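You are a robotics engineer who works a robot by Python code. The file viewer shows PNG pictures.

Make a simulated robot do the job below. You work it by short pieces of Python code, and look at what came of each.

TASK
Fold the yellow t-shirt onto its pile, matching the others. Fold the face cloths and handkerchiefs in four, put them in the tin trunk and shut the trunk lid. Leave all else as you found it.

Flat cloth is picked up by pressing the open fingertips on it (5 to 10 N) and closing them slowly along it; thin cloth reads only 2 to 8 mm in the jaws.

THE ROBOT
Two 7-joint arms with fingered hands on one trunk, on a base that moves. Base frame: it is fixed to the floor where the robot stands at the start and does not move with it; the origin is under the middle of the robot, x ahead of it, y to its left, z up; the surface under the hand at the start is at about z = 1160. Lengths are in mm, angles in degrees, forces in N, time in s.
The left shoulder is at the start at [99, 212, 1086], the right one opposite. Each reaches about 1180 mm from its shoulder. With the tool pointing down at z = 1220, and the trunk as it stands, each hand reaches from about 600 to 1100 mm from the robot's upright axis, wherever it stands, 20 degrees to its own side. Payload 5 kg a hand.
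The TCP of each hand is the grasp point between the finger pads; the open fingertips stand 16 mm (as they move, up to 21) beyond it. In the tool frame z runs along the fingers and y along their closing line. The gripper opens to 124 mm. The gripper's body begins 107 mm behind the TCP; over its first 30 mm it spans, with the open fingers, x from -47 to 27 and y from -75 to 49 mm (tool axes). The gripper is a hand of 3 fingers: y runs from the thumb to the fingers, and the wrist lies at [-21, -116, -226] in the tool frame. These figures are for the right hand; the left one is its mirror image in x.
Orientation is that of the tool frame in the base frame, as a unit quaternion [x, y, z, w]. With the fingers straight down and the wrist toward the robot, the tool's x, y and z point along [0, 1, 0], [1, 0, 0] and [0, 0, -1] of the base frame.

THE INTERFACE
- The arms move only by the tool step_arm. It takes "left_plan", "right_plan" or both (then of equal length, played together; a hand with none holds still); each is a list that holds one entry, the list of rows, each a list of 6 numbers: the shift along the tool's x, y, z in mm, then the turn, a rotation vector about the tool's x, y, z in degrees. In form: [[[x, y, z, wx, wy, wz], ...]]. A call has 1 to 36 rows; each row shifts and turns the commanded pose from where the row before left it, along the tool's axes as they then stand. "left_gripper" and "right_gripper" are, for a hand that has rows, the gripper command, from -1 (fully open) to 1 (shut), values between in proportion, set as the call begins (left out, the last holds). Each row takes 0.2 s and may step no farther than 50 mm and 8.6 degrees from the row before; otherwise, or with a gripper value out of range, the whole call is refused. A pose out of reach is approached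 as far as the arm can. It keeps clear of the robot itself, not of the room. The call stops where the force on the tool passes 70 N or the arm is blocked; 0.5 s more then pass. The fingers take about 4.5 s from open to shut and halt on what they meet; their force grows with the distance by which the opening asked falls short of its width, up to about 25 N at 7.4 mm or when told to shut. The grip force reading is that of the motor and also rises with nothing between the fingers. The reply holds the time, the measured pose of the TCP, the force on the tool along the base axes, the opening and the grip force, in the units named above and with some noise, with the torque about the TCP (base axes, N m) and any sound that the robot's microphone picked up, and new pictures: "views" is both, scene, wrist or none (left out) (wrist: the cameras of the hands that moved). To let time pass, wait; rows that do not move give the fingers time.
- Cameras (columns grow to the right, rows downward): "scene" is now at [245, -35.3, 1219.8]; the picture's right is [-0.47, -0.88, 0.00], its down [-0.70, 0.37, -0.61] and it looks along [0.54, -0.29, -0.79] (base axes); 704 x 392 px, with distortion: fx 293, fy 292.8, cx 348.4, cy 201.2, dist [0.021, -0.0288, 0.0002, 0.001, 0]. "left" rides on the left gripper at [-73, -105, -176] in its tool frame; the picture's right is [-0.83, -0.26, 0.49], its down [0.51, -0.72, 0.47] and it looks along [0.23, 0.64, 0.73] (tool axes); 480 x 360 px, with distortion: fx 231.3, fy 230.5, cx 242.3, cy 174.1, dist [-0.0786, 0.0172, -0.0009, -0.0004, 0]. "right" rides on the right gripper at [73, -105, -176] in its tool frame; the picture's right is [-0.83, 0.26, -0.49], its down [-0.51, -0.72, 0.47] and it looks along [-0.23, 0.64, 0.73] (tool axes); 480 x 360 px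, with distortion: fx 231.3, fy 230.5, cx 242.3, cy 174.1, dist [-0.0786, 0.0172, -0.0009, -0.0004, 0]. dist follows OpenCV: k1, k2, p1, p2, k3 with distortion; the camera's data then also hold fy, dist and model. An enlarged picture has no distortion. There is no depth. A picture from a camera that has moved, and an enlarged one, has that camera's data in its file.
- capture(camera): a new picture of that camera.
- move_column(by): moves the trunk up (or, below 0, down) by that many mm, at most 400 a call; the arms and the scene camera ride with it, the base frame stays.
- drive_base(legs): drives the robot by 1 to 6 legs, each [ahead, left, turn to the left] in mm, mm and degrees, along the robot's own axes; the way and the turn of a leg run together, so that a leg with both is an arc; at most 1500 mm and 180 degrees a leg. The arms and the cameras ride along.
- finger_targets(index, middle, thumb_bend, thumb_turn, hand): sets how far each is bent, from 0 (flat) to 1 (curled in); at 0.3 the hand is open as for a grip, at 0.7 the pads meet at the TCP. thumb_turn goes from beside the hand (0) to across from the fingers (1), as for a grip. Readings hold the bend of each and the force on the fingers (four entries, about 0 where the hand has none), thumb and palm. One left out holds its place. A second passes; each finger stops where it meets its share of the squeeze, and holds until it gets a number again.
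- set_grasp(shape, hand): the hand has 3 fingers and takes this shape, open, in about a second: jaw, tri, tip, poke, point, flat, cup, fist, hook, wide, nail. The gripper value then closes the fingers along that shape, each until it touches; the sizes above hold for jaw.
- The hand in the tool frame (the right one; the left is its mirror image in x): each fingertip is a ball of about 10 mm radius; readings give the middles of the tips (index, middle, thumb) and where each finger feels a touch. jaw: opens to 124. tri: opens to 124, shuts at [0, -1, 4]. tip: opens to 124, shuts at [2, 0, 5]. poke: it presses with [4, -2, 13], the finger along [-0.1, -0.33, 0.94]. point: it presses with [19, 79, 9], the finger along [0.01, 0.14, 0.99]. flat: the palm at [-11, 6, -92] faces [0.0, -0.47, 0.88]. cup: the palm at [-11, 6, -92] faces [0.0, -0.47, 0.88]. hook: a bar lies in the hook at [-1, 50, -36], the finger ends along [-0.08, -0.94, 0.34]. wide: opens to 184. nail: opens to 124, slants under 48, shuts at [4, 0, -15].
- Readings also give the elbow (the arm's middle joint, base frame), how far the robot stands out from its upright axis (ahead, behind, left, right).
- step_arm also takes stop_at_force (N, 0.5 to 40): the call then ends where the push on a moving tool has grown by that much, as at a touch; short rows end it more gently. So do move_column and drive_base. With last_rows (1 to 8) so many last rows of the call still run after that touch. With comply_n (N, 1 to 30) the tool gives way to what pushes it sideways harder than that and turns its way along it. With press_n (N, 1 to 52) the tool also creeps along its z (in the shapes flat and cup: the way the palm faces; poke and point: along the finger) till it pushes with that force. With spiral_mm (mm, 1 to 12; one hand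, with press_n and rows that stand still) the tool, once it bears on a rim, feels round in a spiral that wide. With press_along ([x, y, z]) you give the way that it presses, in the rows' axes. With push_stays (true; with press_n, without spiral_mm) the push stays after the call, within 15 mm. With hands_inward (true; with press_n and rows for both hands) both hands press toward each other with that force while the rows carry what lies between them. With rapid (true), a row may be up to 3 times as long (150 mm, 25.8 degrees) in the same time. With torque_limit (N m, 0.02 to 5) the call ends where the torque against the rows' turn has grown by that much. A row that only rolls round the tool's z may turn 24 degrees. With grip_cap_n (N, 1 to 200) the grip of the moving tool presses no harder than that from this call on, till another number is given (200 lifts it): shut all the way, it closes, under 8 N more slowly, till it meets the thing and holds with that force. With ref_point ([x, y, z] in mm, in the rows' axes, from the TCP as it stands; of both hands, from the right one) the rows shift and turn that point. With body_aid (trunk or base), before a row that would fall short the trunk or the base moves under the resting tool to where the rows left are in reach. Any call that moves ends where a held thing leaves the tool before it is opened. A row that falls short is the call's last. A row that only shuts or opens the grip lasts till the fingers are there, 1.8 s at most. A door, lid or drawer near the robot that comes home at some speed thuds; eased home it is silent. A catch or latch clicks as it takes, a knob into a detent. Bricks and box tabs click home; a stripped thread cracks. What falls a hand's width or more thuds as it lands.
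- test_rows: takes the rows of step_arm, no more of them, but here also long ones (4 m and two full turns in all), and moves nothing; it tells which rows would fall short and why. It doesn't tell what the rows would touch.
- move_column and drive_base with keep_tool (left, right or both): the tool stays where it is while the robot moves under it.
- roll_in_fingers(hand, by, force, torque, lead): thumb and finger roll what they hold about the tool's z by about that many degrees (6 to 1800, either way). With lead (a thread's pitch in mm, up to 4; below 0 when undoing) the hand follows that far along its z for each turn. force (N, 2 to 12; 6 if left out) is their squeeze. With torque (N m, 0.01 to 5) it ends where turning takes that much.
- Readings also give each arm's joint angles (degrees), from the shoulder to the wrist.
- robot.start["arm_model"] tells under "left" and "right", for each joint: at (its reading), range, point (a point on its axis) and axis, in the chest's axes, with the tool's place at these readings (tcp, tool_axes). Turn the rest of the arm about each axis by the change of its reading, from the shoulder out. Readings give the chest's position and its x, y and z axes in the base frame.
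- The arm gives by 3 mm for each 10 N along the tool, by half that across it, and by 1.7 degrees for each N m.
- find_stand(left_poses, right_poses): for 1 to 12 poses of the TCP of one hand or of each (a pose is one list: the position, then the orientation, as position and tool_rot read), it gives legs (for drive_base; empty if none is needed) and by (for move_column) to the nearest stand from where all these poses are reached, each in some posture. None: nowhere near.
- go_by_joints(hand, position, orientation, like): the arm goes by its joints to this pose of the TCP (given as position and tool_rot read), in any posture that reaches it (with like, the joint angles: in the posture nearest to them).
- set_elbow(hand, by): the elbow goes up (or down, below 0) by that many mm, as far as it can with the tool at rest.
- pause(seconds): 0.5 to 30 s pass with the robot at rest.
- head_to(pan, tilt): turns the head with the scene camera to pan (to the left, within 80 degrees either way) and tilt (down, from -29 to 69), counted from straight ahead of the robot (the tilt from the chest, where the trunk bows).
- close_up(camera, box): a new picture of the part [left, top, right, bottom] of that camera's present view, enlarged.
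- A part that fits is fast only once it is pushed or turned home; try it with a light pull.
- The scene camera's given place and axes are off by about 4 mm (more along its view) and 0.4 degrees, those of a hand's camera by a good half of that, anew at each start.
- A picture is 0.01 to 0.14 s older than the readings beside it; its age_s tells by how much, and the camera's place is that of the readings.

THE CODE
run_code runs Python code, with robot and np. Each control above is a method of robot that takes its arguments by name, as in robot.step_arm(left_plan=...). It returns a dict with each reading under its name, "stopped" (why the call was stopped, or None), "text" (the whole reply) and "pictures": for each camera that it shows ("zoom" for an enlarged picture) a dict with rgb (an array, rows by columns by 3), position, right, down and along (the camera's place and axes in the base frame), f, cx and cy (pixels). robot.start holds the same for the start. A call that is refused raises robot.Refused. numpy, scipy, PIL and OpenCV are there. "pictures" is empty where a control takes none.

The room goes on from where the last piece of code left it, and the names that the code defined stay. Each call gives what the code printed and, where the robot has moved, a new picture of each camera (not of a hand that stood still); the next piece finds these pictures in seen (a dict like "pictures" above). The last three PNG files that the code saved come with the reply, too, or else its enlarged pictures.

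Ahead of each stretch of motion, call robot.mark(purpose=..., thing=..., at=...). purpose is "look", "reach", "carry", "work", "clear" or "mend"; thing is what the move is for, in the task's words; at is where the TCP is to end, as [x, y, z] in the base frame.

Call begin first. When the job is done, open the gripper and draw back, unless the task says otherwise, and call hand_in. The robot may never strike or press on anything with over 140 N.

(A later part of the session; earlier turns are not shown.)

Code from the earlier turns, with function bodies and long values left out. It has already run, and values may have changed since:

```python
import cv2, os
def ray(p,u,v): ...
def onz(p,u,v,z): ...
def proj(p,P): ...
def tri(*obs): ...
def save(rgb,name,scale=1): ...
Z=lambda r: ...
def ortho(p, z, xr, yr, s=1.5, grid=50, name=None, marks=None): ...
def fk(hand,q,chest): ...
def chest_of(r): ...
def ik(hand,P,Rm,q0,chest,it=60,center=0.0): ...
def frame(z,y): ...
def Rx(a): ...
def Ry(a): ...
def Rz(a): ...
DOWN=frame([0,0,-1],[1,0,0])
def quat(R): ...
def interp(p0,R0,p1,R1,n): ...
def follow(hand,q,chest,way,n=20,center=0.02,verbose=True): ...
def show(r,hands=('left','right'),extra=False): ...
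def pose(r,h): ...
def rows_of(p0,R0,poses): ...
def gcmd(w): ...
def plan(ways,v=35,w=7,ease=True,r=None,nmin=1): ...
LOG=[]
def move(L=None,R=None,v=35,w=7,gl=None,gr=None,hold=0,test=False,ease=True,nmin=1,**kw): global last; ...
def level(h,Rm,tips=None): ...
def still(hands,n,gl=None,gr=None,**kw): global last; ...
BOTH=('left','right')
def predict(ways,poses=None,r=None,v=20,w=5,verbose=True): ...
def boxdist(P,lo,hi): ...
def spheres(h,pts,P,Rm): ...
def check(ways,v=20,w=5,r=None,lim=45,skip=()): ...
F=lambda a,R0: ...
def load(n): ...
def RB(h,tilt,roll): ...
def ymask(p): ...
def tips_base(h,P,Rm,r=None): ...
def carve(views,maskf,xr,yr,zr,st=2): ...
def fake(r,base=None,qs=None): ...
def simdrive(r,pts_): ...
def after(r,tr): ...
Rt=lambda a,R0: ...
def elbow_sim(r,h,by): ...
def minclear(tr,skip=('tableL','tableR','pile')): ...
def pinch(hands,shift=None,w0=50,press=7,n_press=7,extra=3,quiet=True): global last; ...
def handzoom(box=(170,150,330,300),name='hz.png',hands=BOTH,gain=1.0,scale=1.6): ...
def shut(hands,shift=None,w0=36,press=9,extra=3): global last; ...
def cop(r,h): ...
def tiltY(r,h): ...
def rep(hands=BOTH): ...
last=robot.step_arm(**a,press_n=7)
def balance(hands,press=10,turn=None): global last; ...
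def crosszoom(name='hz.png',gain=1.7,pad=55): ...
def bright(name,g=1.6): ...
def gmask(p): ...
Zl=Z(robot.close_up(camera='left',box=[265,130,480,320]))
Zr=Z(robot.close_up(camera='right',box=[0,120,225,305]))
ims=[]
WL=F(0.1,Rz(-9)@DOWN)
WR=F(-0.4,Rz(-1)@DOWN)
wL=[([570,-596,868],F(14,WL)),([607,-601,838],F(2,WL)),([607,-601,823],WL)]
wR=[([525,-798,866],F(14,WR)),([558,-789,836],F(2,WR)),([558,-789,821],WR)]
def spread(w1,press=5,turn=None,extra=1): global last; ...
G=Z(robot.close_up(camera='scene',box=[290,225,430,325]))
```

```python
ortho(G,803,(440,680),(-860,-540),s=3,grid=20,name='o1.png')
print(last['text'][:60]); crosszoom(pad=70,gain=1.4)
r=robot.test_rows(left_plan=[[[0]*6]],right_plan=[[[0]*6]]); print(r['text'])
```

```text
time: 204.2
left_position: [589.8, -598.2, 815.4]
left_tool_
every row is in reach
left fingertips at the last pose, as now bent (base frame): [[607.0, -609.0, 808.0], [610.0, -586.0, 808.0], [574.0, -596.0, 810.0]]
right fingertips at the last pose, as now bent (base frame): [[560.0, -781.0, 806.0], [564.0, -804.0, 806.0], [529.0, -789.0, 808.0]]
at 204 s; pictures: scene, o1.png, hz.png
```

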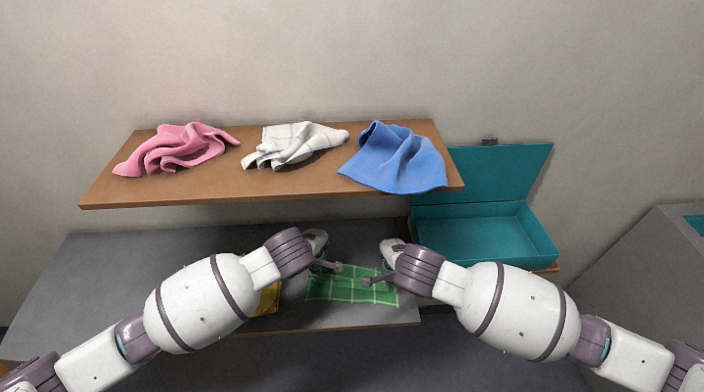

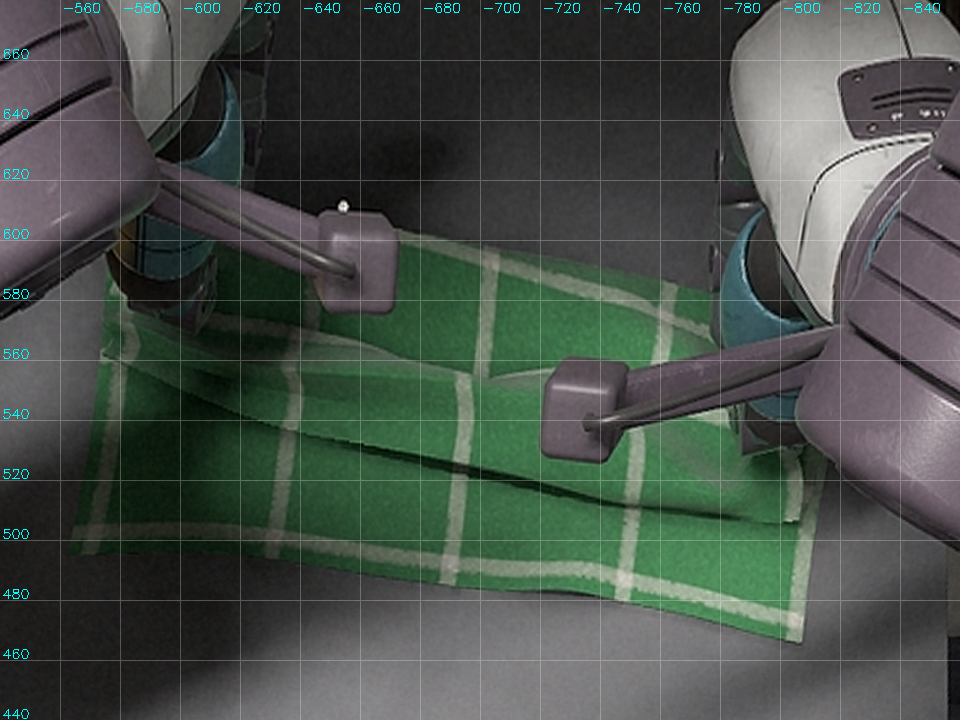

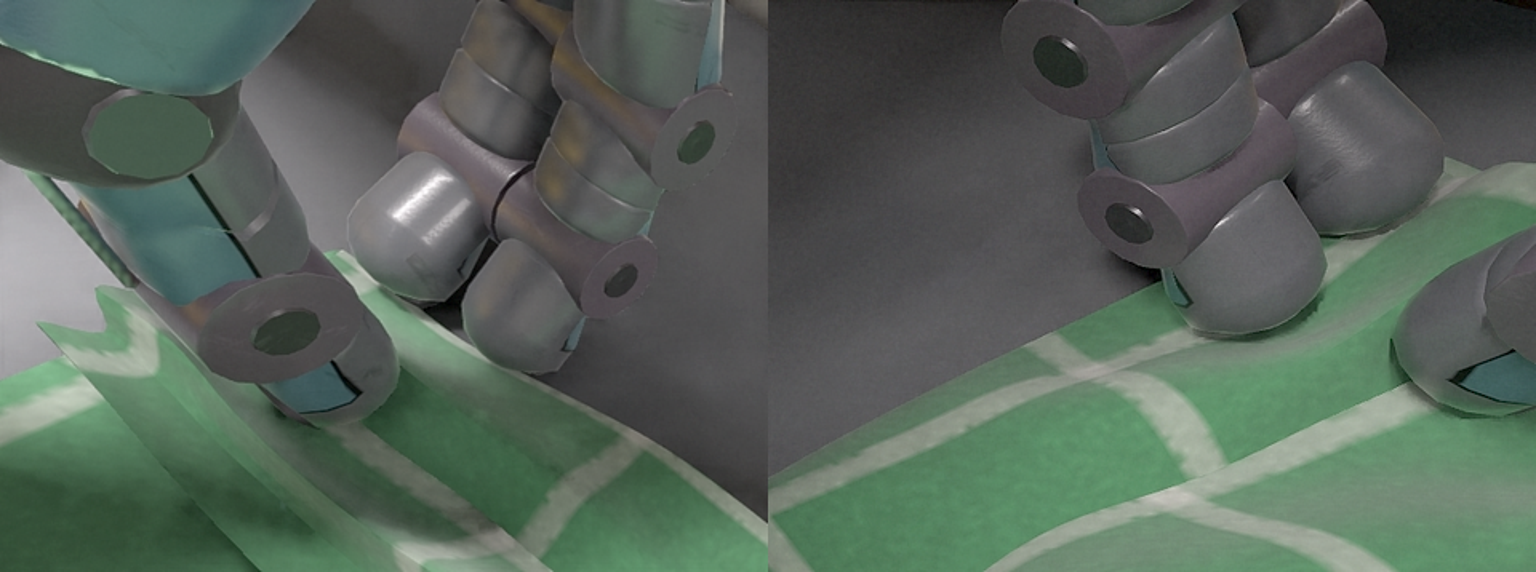

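```python
def spread2(cmd,shift,n,press=3,turn=None,extra=2):
    global last
    a={}
    for h in cmd:
        t=(turn or {}).get(h,0)
        a[h+'_plan']=[[[0,-shift[h]/n,0,-t/n,0,0]]*n+[[0]*6]*extra]; a[h+'_gripper']=gcmd(cmd[h])
    last=robot.step_arm(**a,press_n=press); LOG.append(last); rep(list(cmd)); print([(last[h+'_grip_width'],last[h+'_position']) for h in cmd])
spread2(dict(left=66,right=62),dict(left=17,right=17),6,press=3,turn=dict(left=0.5))
G=Z(robot.close_up(camera='scene',box=[290,225,430,325])); ortho(G,803,(440,680),(-860,-540),s=3,grid=20,name='o1.png'); crosszoom(pad=90,gain=1.4)
```

```text
[('left', 'cop', [-22.5, -54.1, 1.7], 'tilt -0.40', 'z', 816.8, 'ff', [0.1, 0.1, 0.1, 0.1, 0.0]), ('right', 'cop', [21.5, 2.5, 2.0], 'tilt -0.41', 'z', 814.4, 'ff', [0.1, 0.1, 0.0, 0.1, 0.0])]
[(65.3, [572.5, -595.9, 816.8]), (35.1, [526.6, -788.9, 814.4])]
at 206 s; pictures: scene, right, left, o1.png, hz.png
```

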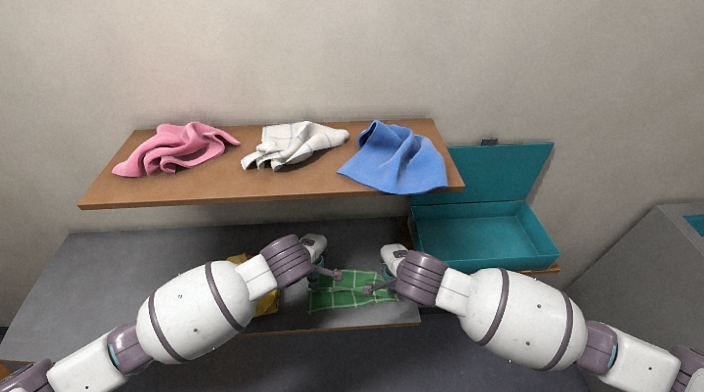

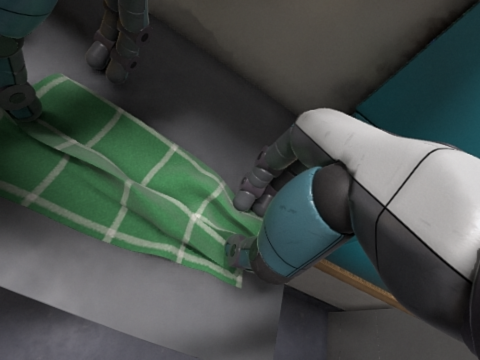

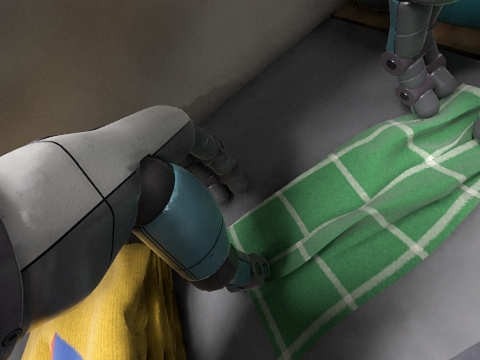

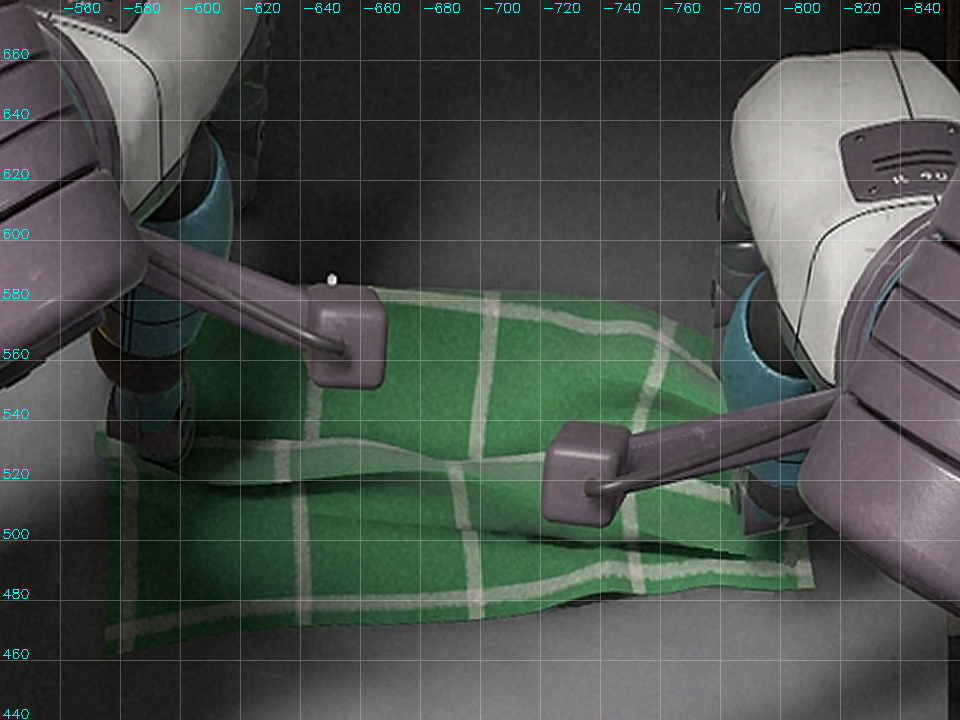

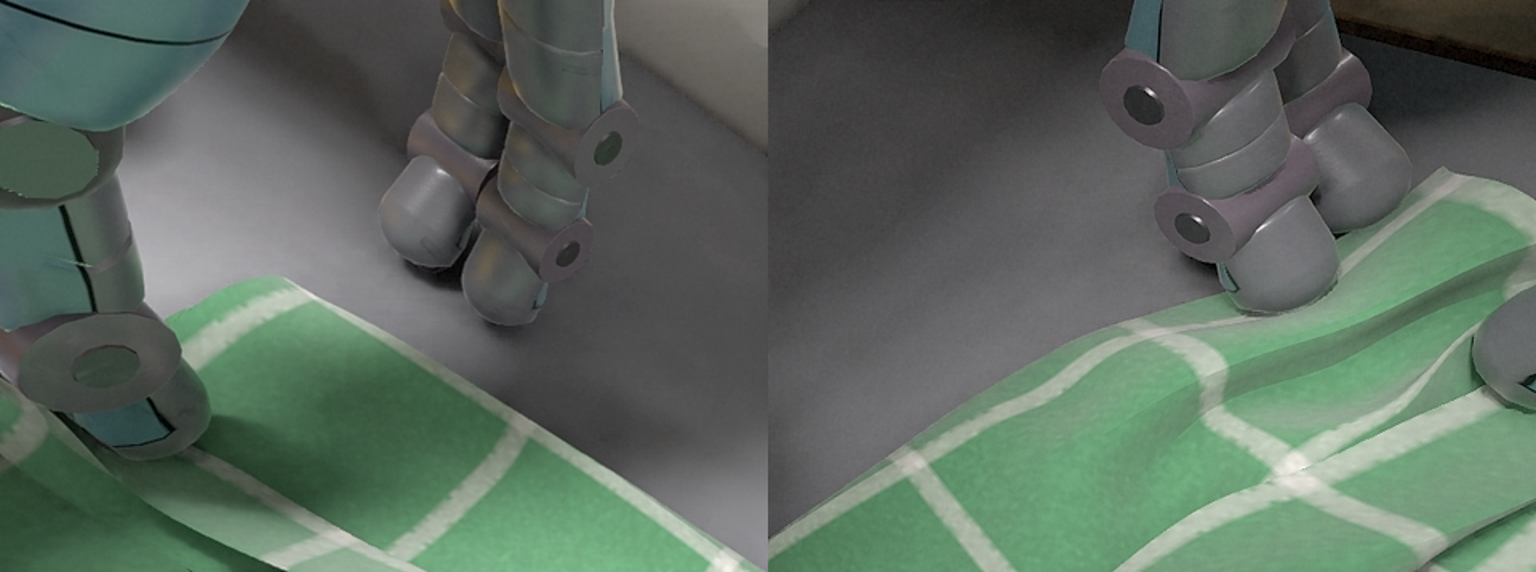

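```python
YL=Rz(-90)@DOWN; YR=Rz(90)@DOWN
pl,Rl=pose(last,'left'); pr,Rr=pose(last,'right')
wL=[(pl+[0,0,22],Rl),([545,-600,860],Ry(-8)@Rz(-45)@DOWN),([545,-612,858],Ry(-14)@YL)]
wR=[(pr+[0,0,24],Rr),([530,-780,860],Ry(-8)@Rz(45)@DOWN),([535,-775,858],Ry(-14)@YR)]
tr=check(dict(left=wL,right=wR),lim=45); f=after(last,tr)
wL2=[([570,-616,817],YL),([555,-616,860],Ry(-12)@YL),([490,-616,950],Ry(-28)@YL),([440,-616,900],Ry(-20)@YL),([520,-616,830],Ry(-8)@YL),([560,-616,817],YL)]
wR2=[([550,-775,817],YR),([540,-775,860],Ry(-12)@YR),([490,-775,950],Ry(-28)@YR),([440,-775,900],Ry(-20)@YR),([520,-775,830],Ry(-8)@YR),([560,-775,817],YR)]
tr=check(dict(left=wL2,right=wR2),lim=45,r=f)
move(L=wL+wL2,R=wR+wR2,v=25,test=True);
```

```text
left 21 rows; end q [ 67.  48. -84. 115.  65. -43. -30.] elb [ 314. -108. 1165.] err 0.0 minmargin J4 21 | near: {'shelf': (-1, 'wrist', 20)}
right 21 rows; end q [ 64.  58. -82. 117.  72. -40. -39.] elb [  268. -1252.  1190.] err 0.0 minmargin J4 16 | near: {'shelf': (3, 'wrist', 20)}
  arm-arm (20, 'cam', 'cam', 0)
left 23 rows; end q [ 70.  43. -88. 102.  87. -45. -41.] elb [ 351. -143. 1165.] err 0.0 minmargin J4 8 | near: {'shelf': (-17, 'wrist', 6), 'pile': (37, 'thumb', 22)}
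right 23 rows; end q [ 67.  51. -85. 103.  93. -46. -50.] elb [  312. -1215.  1179.] err 0.0 minmargin J4 8 | near: {'shelf': (-9, 'wrist', 6), 'bracketR': (43, 'wrist', 22)}
  arm-arm (55, 'hand', 'hand', 7)
37 rows; every row is in reach
left fingertips at the last pose, as now bent (base frame): [[553.0, -658.0, 811.0], [577.0, -658.0, 811.0], [560.0, -573.0, 812.0]]
right fingertips at the last pose, as now bent (base frame): [[552.0, -752.0, 812.0], [575.0, -746.0, 812.0], [560.0, -797.0, 814.0]]
at 206 s; pictures: scene
```

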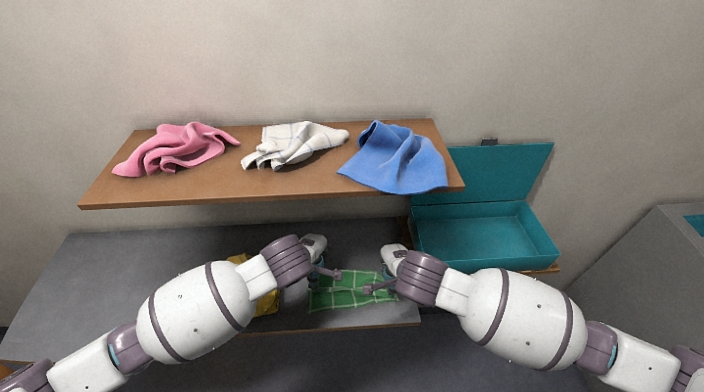

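```python
zz=Z(robot.close_up(camera='scene',box=[190,210,530,392])); im=np.ascontiguousarray(zz['rgb'].astype(np.uint8)); im=cv2.resize(im,None,fx=2,fy=2)
for h in BOTH:
    p,Rm,pts,axs=fk(h,last[h+'_joint angles'],chest_of(last)); a6=axs[5]; u=np.cross(a6,[0,0,1.]); u/=np.linalg.norm(u); v=np.cross(a6,u)
    for s in (-40,0,40):
        C=[pts[5]+a6*s+42*(np.cos(t)*u+np.sin(t)*v) for t in np.linspace(0,2*np.pi,40)]
        cv2.polylines(im,[(proj(zz,C)*2).astype(np.int32)],True,(255,0,0) if s else (0,255,0),1)
    for c,rad,n in spheres(h,pts,p,Rm):
        if n=='fore':
            uu,vv=proj(zz,c)[0]*2; cv2.circle(im,(int(uu),int(vv)),int(2*zz['f']*rad/((c-zz['position'])@zz['along'])),(255,255,0),1)
save(im,'s.png')
```

```text
at 206 s; pictures: s.png
```

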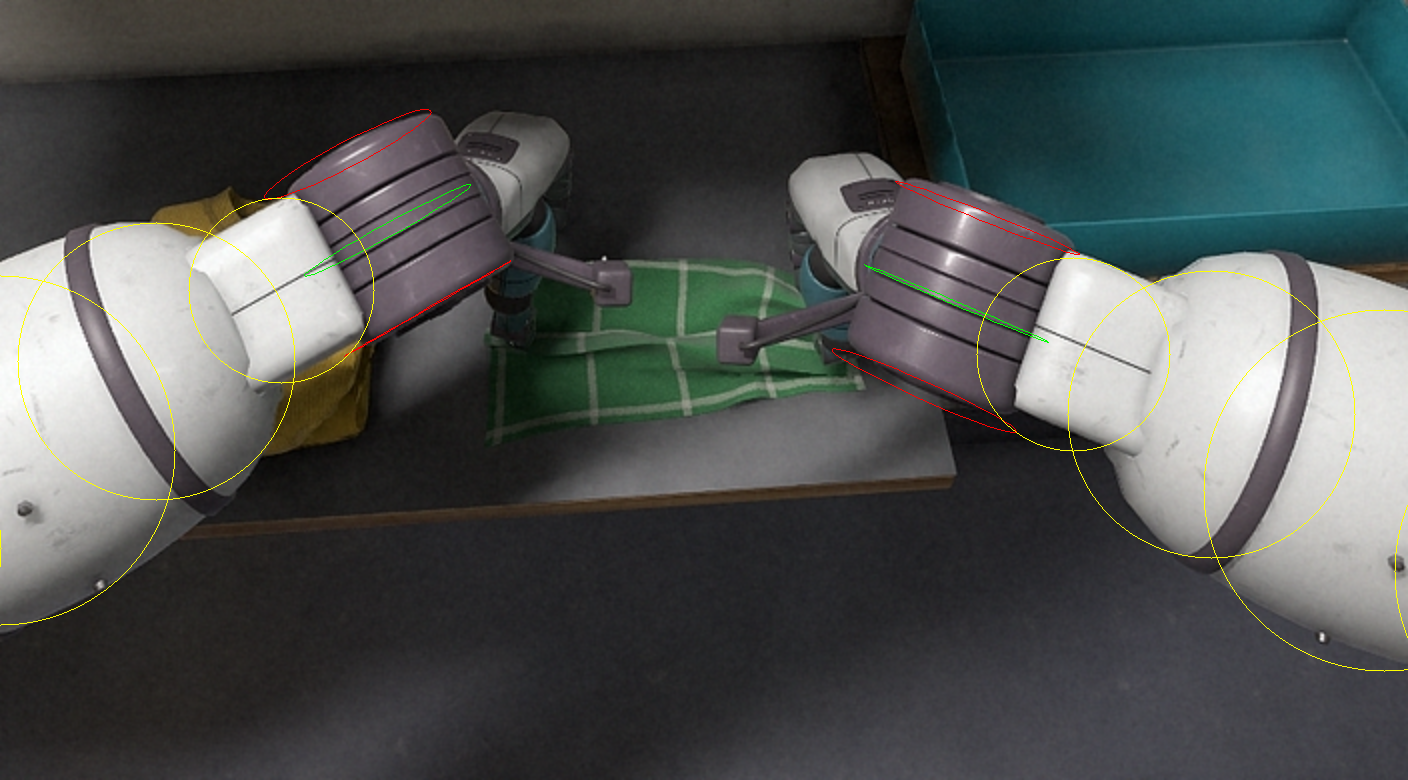

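```python
def spheres(h,pts,P,Rm):
    sg=1 if h=='right' else -1
    S=[]
    for t in np.linspace(0.3,1,5): S.append((pts[1]+(pts[3]-pts[1])*t,72,'upper'))
    for t,rad in ((0,76),(0.15,65),(0.3,55),(0.45,66),(0.6,74),(0.73,68),(0.88,44)): S.append((pts[3]+(pts[5]-pts[3])*t,rad,'fore'))
    S.append((pts[5],54,'wrist')); S.append((pts[6],45,'flange'))
    for p,rad,n in (([-10,-55,-145],38,'hand'),([-8,-15,-115],36,'hand'),([-5,20,-90],32,'hand'),([0,-45,-85],22,'thumb'),([73,-105,-176],24,'cam')):
        S.append((P+Rm@(np.array(p)*[sg,1,1]),rad,n))
    return S
wL=[(pl+[0,0,20],Rl),([555,-604,840],Ry(-8)@Rz(-45)@DOWN),([556,-614,832],Ry(-9)@YL)]
wR=[(pr+[0,0,22],Rr),([530,-780,840],Ry(-8)@Rz(45)@DOWN),([540,-777,832],Ry(-9)@YR)]
tr=check(dict(left=wL,right=wR),lim=45)
robot.mark(purpose="mend", thing="green handkerchief", at=[540,-777,832])
if minclear(tr)>15:
    move(L=wL,R=wR,v=[6,20,20],w=7.5,gl=gcmd(42),gr=gcmd(42)); show(last)
    G=Z(robot.close_up(camera='scene',box=[290,225,430,325])); ortho(G,803,(440,680),(-860,-540),s=3,grid=20,name='o3.png')
    ortho(robot.capture(camera='left')['pictures']['left'],803,(440,680),(-860,-540),s=3,grid=20,name='o1.png')
    ortho(robot.capture(camera='right')['pictures']['right'],801,(440,680),(-860,-540),s=3,grid=20,name='o2.png')
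```

```text
left 21 rows; end q [ 68.  46. -86. 109.  73. -42. -35.] elb [ 330. -124. 1163.] err 0.0 minmargin J4 24 | near: {'shelf': (-2, 'fore', 20), 'pile': (41, 'thumb', 18)}
right 21 rows; end q [ 66.  56. -85. 112.  80. -40. -44.] elb [  284. -1240.  1188.] err 0.0 minmargin J4 18 | near: {'shelf': (25, 'wrist', 20)}
  arm-arm (24, 'cam', 'cam', 0)
at 206 s; pictures: none, as the robot has not moved
```

```python
g=elbow_sim(last,'left',-90); print(np.round(g['left_joint angles']),fk('left',g['left_joint angles'],chest_of(g))[2][3])
tr=check(dict(left=wL,right=wR),lim=45,r=g); f=after(g,tr)
wL2=[([570,-616,817],YL),([550,-616,850],Ry(-16)@YL),([480,-616,945],Ry(-28)@YL),([450,-616,900],Ry(-22)@YL),([520,-616,832],Ry(-9)@YL),([560,-616,817],YL)]
wR2=[([550,-775,817],YR),([535,-775,850],Ry(-16)@YR),([480,-775,945],Ry(-28)@YR),([450,-775,900],Ry(-22)@YR),([520,-775,832],Ry(-9)@YR),([560,-775,817],YR)]
tr2=check(dict(left=wL2,right=wR2),lim=45,r=f)
if minclear(tr)>15:
    move(L=wL[:1],R=wR[:1],v=7,gl=gcmd(42),gr=gcmd(42))
    last=robot.set_elbow(hand='left',by=-90); show(last,['left'])
    tr=check(dict(left=wL[1:],right=wR[1:]),lim=45)
    if minclear(tr)>15:
        move(L=wL[1:],R=wR[1:],v=20,w=7.5); show(last)
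        G=Z(robot.close_up(camera='scene',box=[290,225,430,325])); ortho(G,803,(440,680),(-860,-540),s=3,grid=20,name='o3.png')
        ortho(robot.capture(camera='left')['pictures']['left'],803,(440,680),(-860,-540),s=3,grid=20,name='o1.png')
        ortho(robot.capture(camera='right')['pictures']['right'],801,(440,680),(-860,-540),s=3,grid=20,name='o2.png')
```

```text
[ 23.  24. -37. 116.   7. -78.  34.] [ 146.7 -266.4  929.3]
left 21 rows; end q [ 46.  40. -57. 109.  67. -59. -43.] elb [ 261. -156. 1052.] err 0.0 minmargin J4 24 | near: {'shelf': (25, 'wrist', 20), 'pile': (41, 'thumb', 18)}
right 21 rows; end q [ 66.  56. -85. 112.  80. -40. -44.] elb [  284. -1240.  1188.] err 0.0 minmargin J4 18 | near: {'shelf': (25, 'wrist', 20)}
  arm-arm (24, 'cam', 'cam', 0)
left 22 rows; end q [ 49.  38. -59. 102.  75. -63. -44.] elb [ 283. -173. 1054.] err 0.0 minmargin J4 9 | near: {'shelf': (11, 'wrist', 6), 'pile': (37, 'thumb', 21)}
right 22 rows; end q [ 69.  51. -87. 103.  93. -45. -50.] elb [  315. -1216.  1185.] err 0.0 minmargin J4 8 | near: {'shelf': (18, 'wrist', 5)}
  arm-arm (55, 'hand', 'hand', 7)
t 209.3 stopped: None
  left pos [573.4, -595.5, 835.3] F [0.0, 0.3, -0.3] w 40.6 gf 0.1 ff [0.0, 0.0, 0.0, 0.0, 0.0, 0.0]
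     q [25.5, 25.8, -38.3, 118.1, 8.9, -80.6, 36.0] elb [163.1, -255.0, 938.0] tips [[-7.2, 30.2, 4.9], [16.8, 31.1, 5.1], [-0.2, -31.1, 3.6]]
   stops so far : 2
left 20 rows; end q [ 48.  41. -60. 109.  67. -58. -42.] elb [ 268. -150. 1062.] err 0.0 minmargin J4 23 | near: {'shelf': (25, 'wrist', 19), 'pile': (41, 'thumb', 16)}
right 20 rows; end q [ 66.  56. -85. 112.  80. -40. -44.] elb [  284. -1241.  1187.] err 0.0 minmargin J4 17 | near: {'shelf': (25, 'wrist', 19)}
  arm-arm (29, 'cam', 'cam', 0)
t 212.6 stopped: None
  left pos [555.6, -614.7, 832.0] F [-0.1, 0.5, -0.2] w 40.6 gf 0.2 ff [0.0, 0.0, 0.1, 0.0, 0.1, 0.0]
     q [47.2, 41.1, -59.2, 109.1, 66.8, -57.9, -42.0] elb [265.9, -151.0, 1059.9] tips [[-7.2, 30.2, 4.9], [16.8, 31.1, 5.1], [-0.2, -31.1, 3.6]]
  right pos [539.3, -777.4, 831.5] F [-0.2, -0.2, -0.1] w 43.4 gf 0.0 ff [0.1, 0.0, 0.0, 0.0, 0.0, 0.0]
     q [65.7, 55.8, -84.6, 111.9, 79.6, -40.2, -43.6] elb [283.0, -1240.8, 1186.8] tips [[7.9, 30.9, 4.5], [-15.5, 31.4, 3.3], [0.2, -31.7, 3.2]]
   left joints allow a turn about the tool's z of : [200.0, -190.0]
   right joints allow a turn about the tool's z of : [200.0, -200.0]
   stops so far : 2
at 213 s; pictures: scene, right, left, o3.png, o1.png, o2.png
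```

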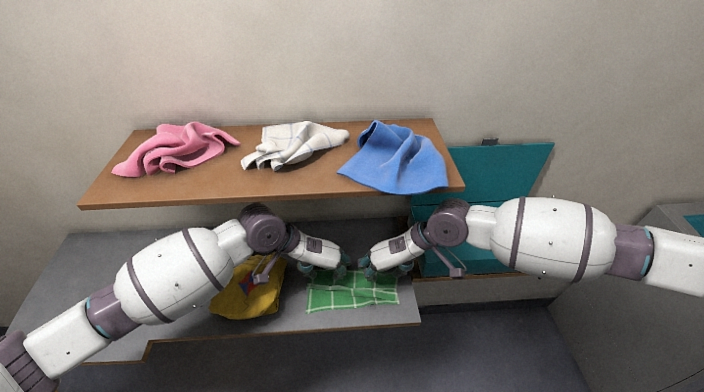

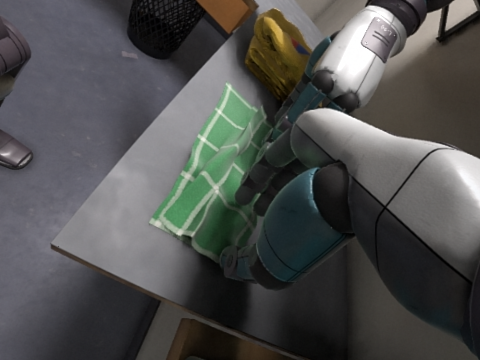

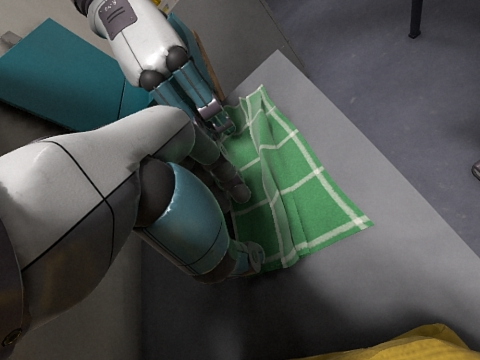

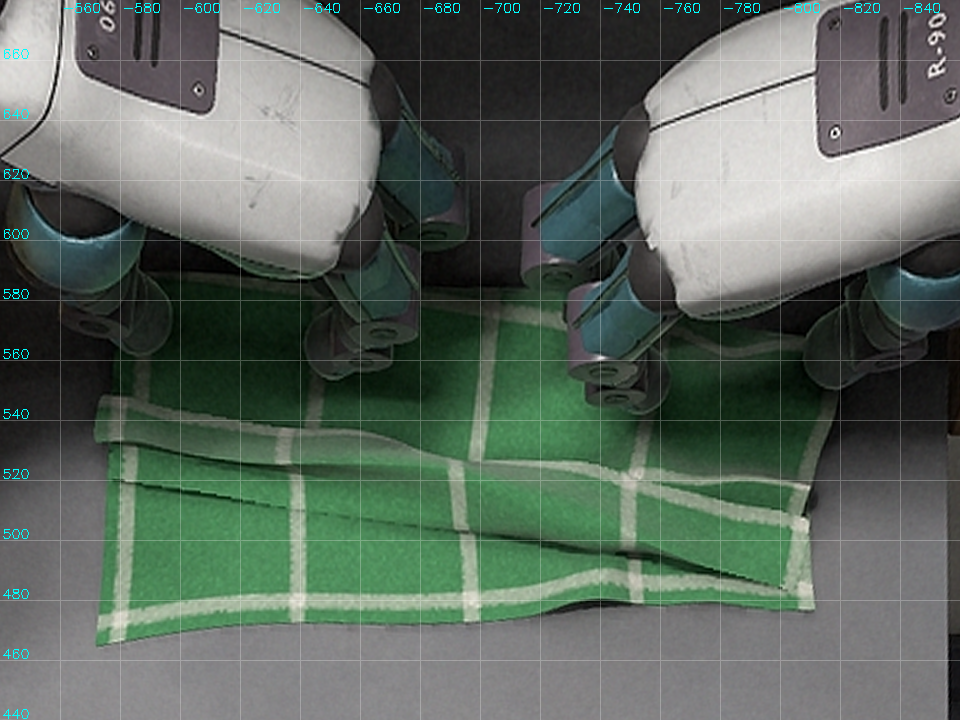

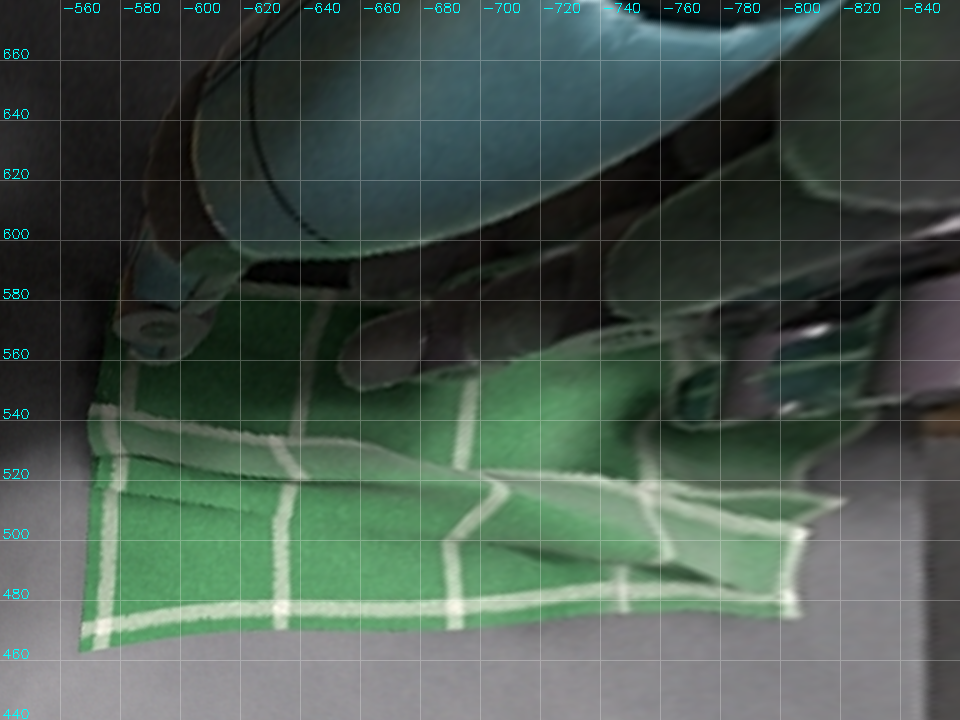

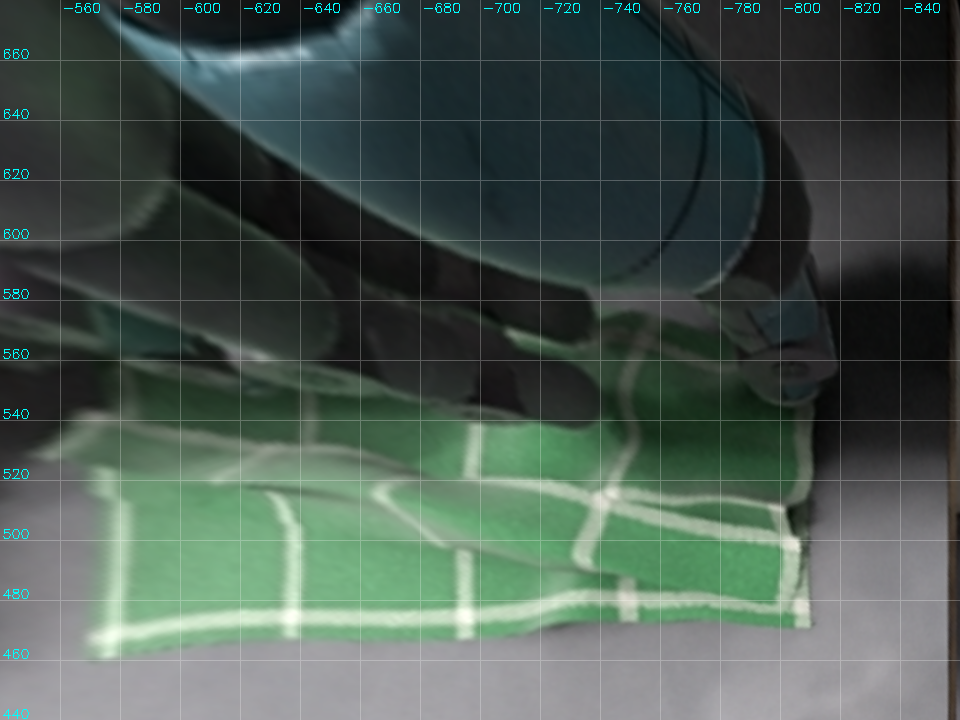

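```python
def up(h,R0,t=None):
    t={'left':0.15,'right':-0.3}[h] if t is None else t
    return R0@Rx(-t)
def autobalance(hands,w,press=10,tol=9):
    for k in range(3):
        c={h:cop(last,h)[1] for h in hands}; half=10+w/2+2
        if all(abs(v)<tol for v in c.values()): return
        balance(hands,press=press,turn={h:(float(np.clip(c[h]/half,-1,1))*0.9 if abs(c[h])>=tol*0.6 else 0.0) for h in hands})
move(L=[([570,-616,821],up('left',YL))],R=[([550,-774,819],up('right',YR))],v=6,w=3)
still(BOTH,7,press_n=10); rep(); autobalance(BOTH,42)
handzoom(gain=1.5,box=(140,150,330,310))
```

```text
[('left', 'cop', [-7.2, -8.0, 8.6], 'tilt -0.46', 'z', 816.6, 'ff', [0.6, 0.0, 0.1, 0.0, 0.1]), ('right', 'cop', [-2.3, -16.8, 6.5], 'tilt -0.46', 'z', 814.9, 'ff', [0.1, 0.0, 0.0, 0.0, 0.0])]
[('left', 'cop', [-7.5, -8.8, 9.8], 'tilt -0.46', 'z', 816.5, 'ff', [0.8, 0.1, 0.0, 0.0, 0.0]), ('right', 'cop', [7.4, 7.1, 10.9], 'tilt -0.46', 'z', 815.1, 'ff', [1.3, 0.1, 0.0, 0.0, 0.1])]
at 218 s; pictures: scene, right, left, hz.png
```

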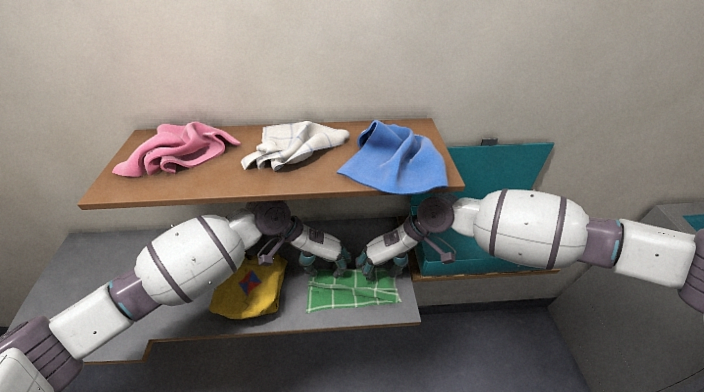

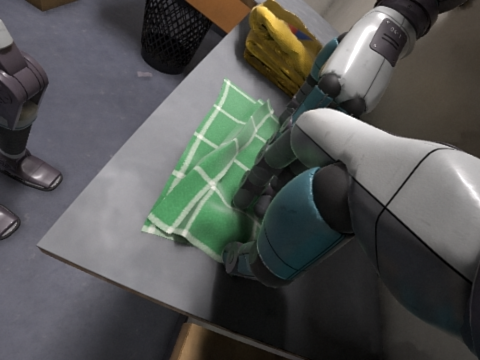

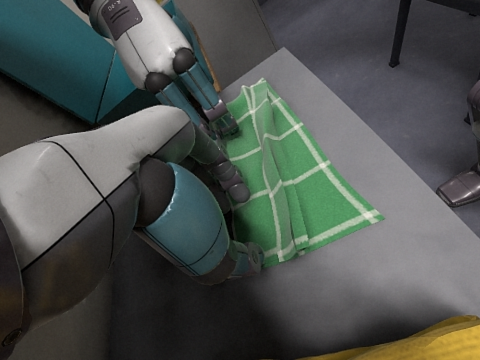

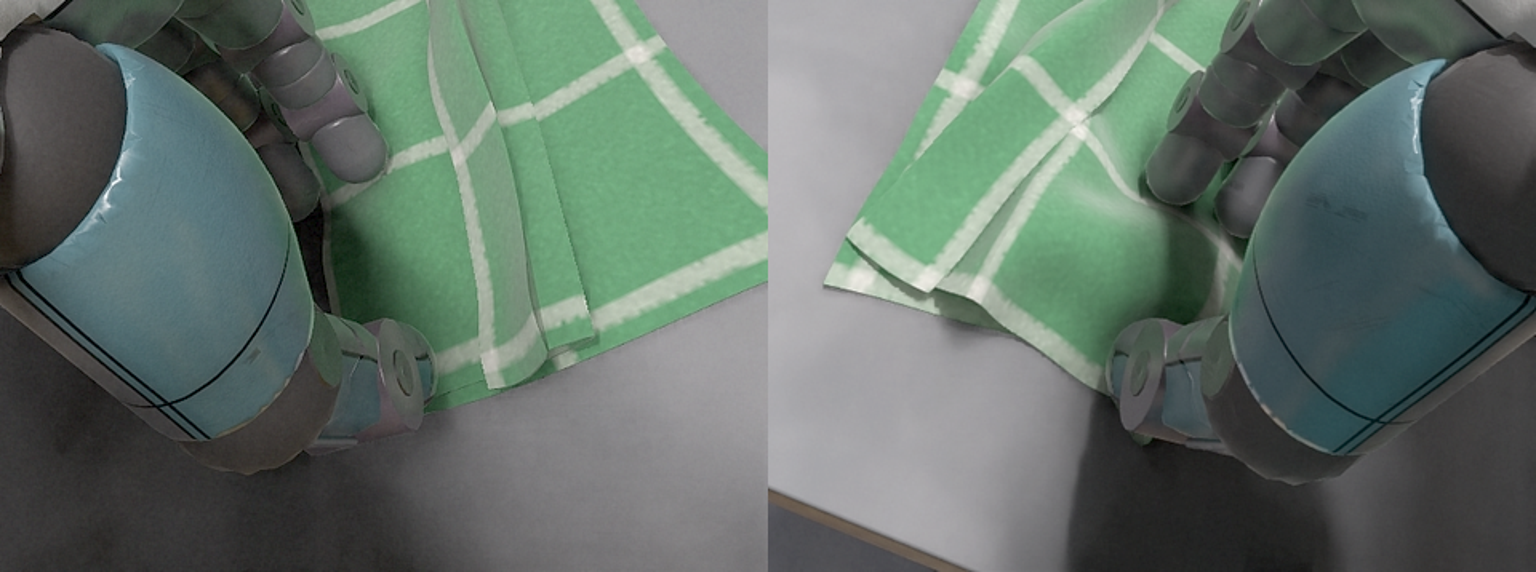

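```python
shut(BOTH,shift=dict(left=[0,-14,0],right=[0,14,0]),w0=42,press=10); rep()
handzoom(gain=1.5,box=(140,150,330,310))
```

```text
t 220.5 stopped: None
  left pos [569.7, -630.7, 815.2] F [-0.8, -1.6, 5.9] w 4.9 gf 25.4 ff [0.3, 0.0, 0.1, 0.0, 0.0, 0.0]
     q [50.0, 36.0, -59.8, 100.0, 74.7, -63.1, -43.9] elb [295.9, -186.1, 1053.1] tips [[-8.1, 11.3, 4.2], [14.5, 2.6, 4.4], [-0.9, -8.3, 1.0]]
  right pos [550.4, -758.7, 814.6] F [-0.4, 0.1, 8.3] w 7.5 gf 24.6 ff [0.0, 0.1, 0.0, 0.0, 0.1, 0.0]
     q [66.3, 50.2, -83.9, 104.3, 88.7, -46.3, -46.6] elb [314.0, -1210.1, 1168.8] tips [[8.3, 11.2, 3.4], [-15.9, 8.9, 2.8], [1.5, -6.8, 0.8]]
   left_mean force : [-0.62, -0.88, 6.75]
   right_mean force : [-0.11, -0.88, 10.04]
   left joints allow a turn about the tool's z of : [160.0, -180.0]
   right joints allow a turn about the tool's z of : [140.0, -160.0]
   stops so far : 2
[('left', 'cop', [-11.6, 18.0, 5.9], 'tilt -0.11', 'z', 815.2, 'ff', [0.3, 0.0, 0.1, 0.0, 0.0]), ('right', 'cop', [11.4, 15.6, 8.3], 'tilt -0.46', 'z', 814.6, 'ff', [0.0, 0.1, 0.0, 0.0, 0.1])]
at 220 s; pictures: scene, right, left, hz.png
```

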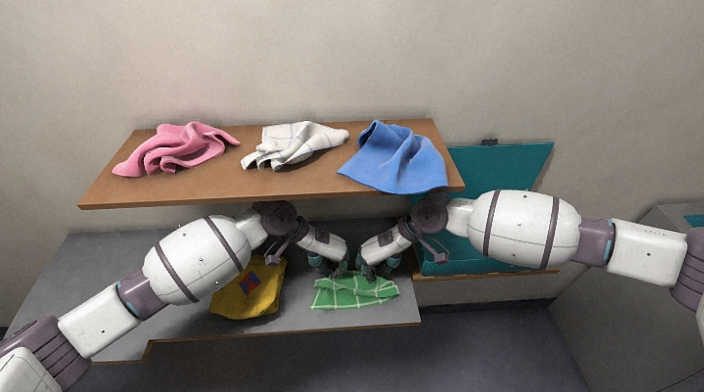

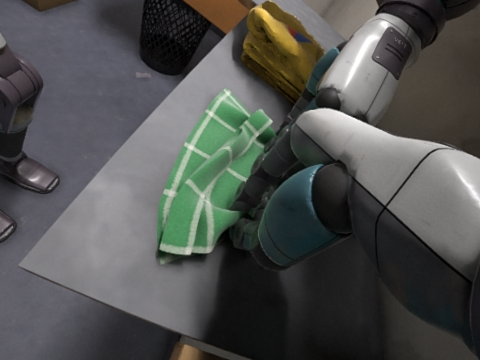

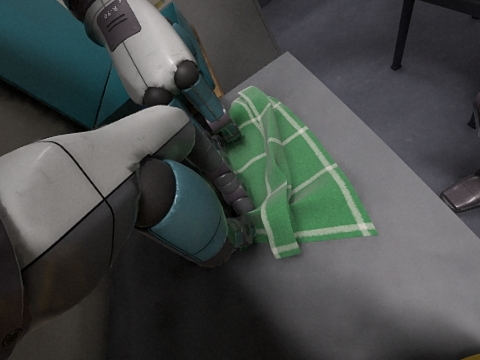

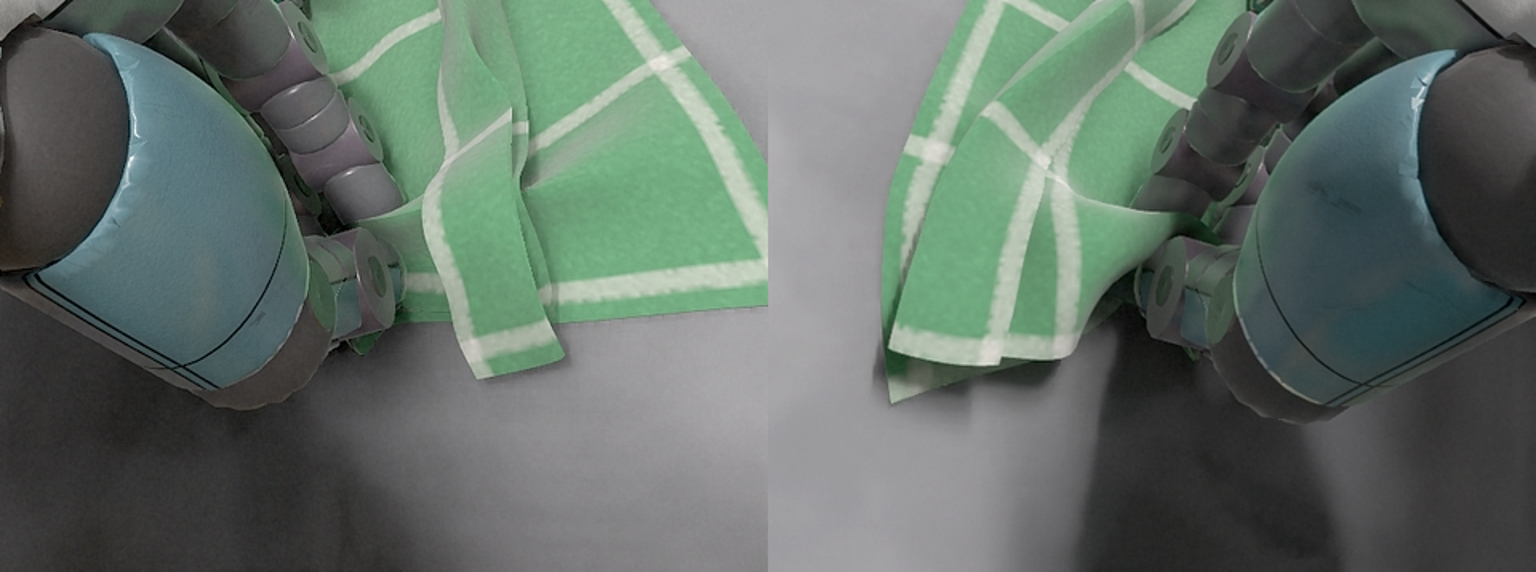

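```python
pl,Rl=pose(last,'left'); pr,Rr=pose(last,'right')
wL=[([556,-631,838],Ry(-13)@YL),([522,-631,875],Ry(-25)@YL),([478,-630,958],Ry(-26)@YL)]
wR=[([540,-759,838],Ry(-13)@YR),([514,-760,875],Ry(-25)@YR),([474,-761,957],Ry(-26)@YR)]
tr=check(dict(left=wL,right=wR),lim=45)
robot.mark(purpose="work", thing="green handkerchief", at=[474,-761,951])
if minclear(tr)>15:
    move(L=wL,R=wR,v=14,w=4); show(last)
    G=Z(robot.close_up(camera='scene',box=[280,225,430,345])); save(G['rgb'],'s.png',1.6)
```

```text
left 11 rows; end q [ 44.  47. -56. 135.  45. -62. -26.] elb [ 233. -114. 1076.] err 0.0 minmargin J4 9 | near: {'shelf': (18, 'wrist', 3)}
right 11 rows; end q [ 64.  65. -79. 137.  50. -43. -21.] elb [  229. -1285.  1221.] err 0.0 minmargin J4 7 | near: {'shelf': (22, 'fore', 0)}
  arm-arm (25, 'hand', 'hand', 0)
  ! left off by 4.7 mm 0.5 deg
  ! right off by 5.3 mm 0.5 deg
t 224.0 stopped: None
  left pos [479.0, -629.2, 953.5] F [-0.1, 0.0, 0.3] w 3.4 gf 24.8 ff [0.0, 0.0, 0.1, 0.0, 0.1, 0.0]
     q [43.7, 46.6, -56.1, 134.7, 45.7, -61.9, -26.6] elb [231.9, -115.2, 1073.0] tips [[-8.1, 11.3, 4.2], [14.5, 2.6, 4.4], [-0.9, -8.3, 1.0]]
  right pos [474.4, -760.4, 951.7] F [-0.3, 0.4, -0.1] w 4.7 gf 24.1 ff [0.1, 0.0, 0.1, 0.0, 0.0, 0.0]
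     q [63.1, 64.5, -78.6, 136.4, 49.7, -43.0, -21.3] elb [230.0, -1282.1, 1217.0] tips [[8.2, 12.4, 4.8], [-15.0, 9.2, 2.8], [0.7, -5.8, 0.5]]
   left joints allow a turn about the tool's z of : [240.0, -110.0]
   right joints allow a turn about the tool's z of : [60.0, -230.0]
   stops so far : 2
at 224 s; pictures: scene, right, left, s.png
```

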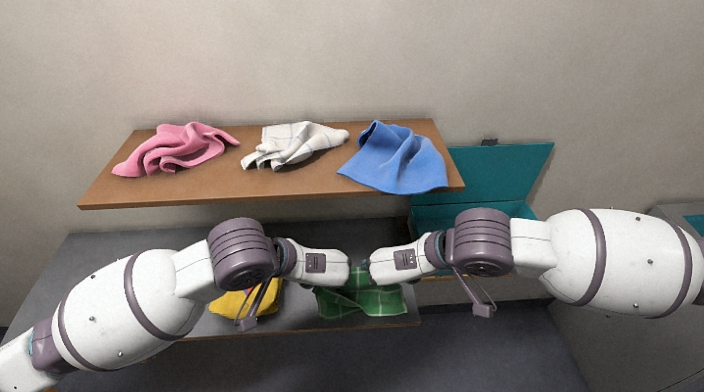

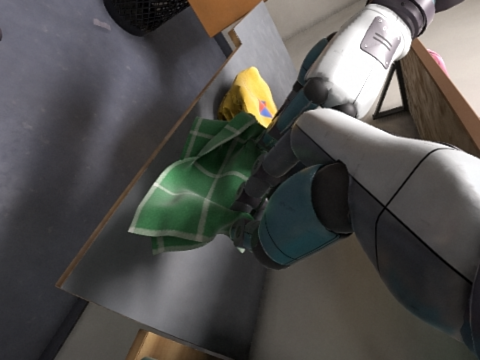

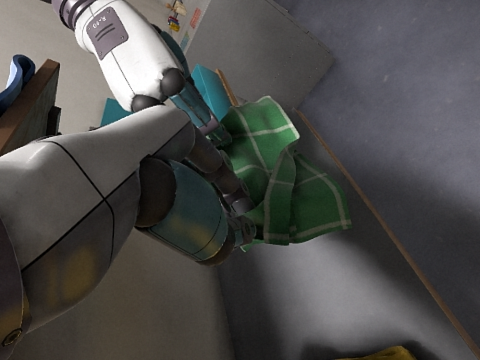

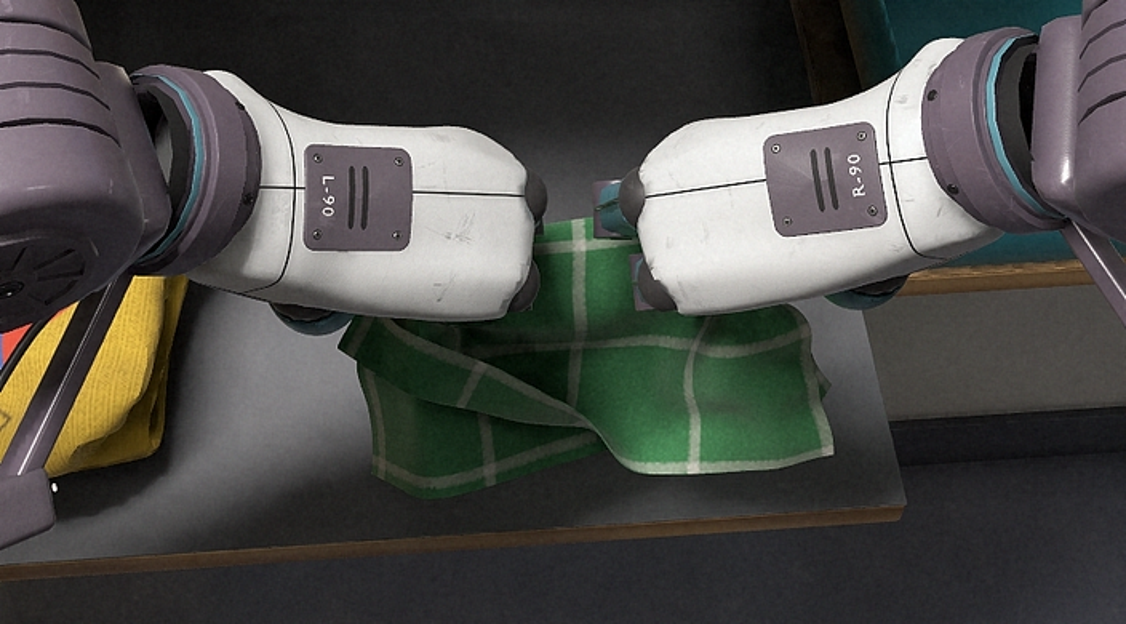

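```python
Zl=Z(robot.close_up(camera='left',box=[205,85,385,260])); save(np.clip(255*(Zl['rgb']/255.)**(1/1.4),0,255),'l.png',2.6)
Zr=Z(robot.close_up(camera='right',box=[115,100,295,270])); save(np.clip(255*(Zr['rgb']/255.)**(1/1.4),0,255),'r.png',2.6)
```

```text
at 224 s; pictures: l.png, r.png
```

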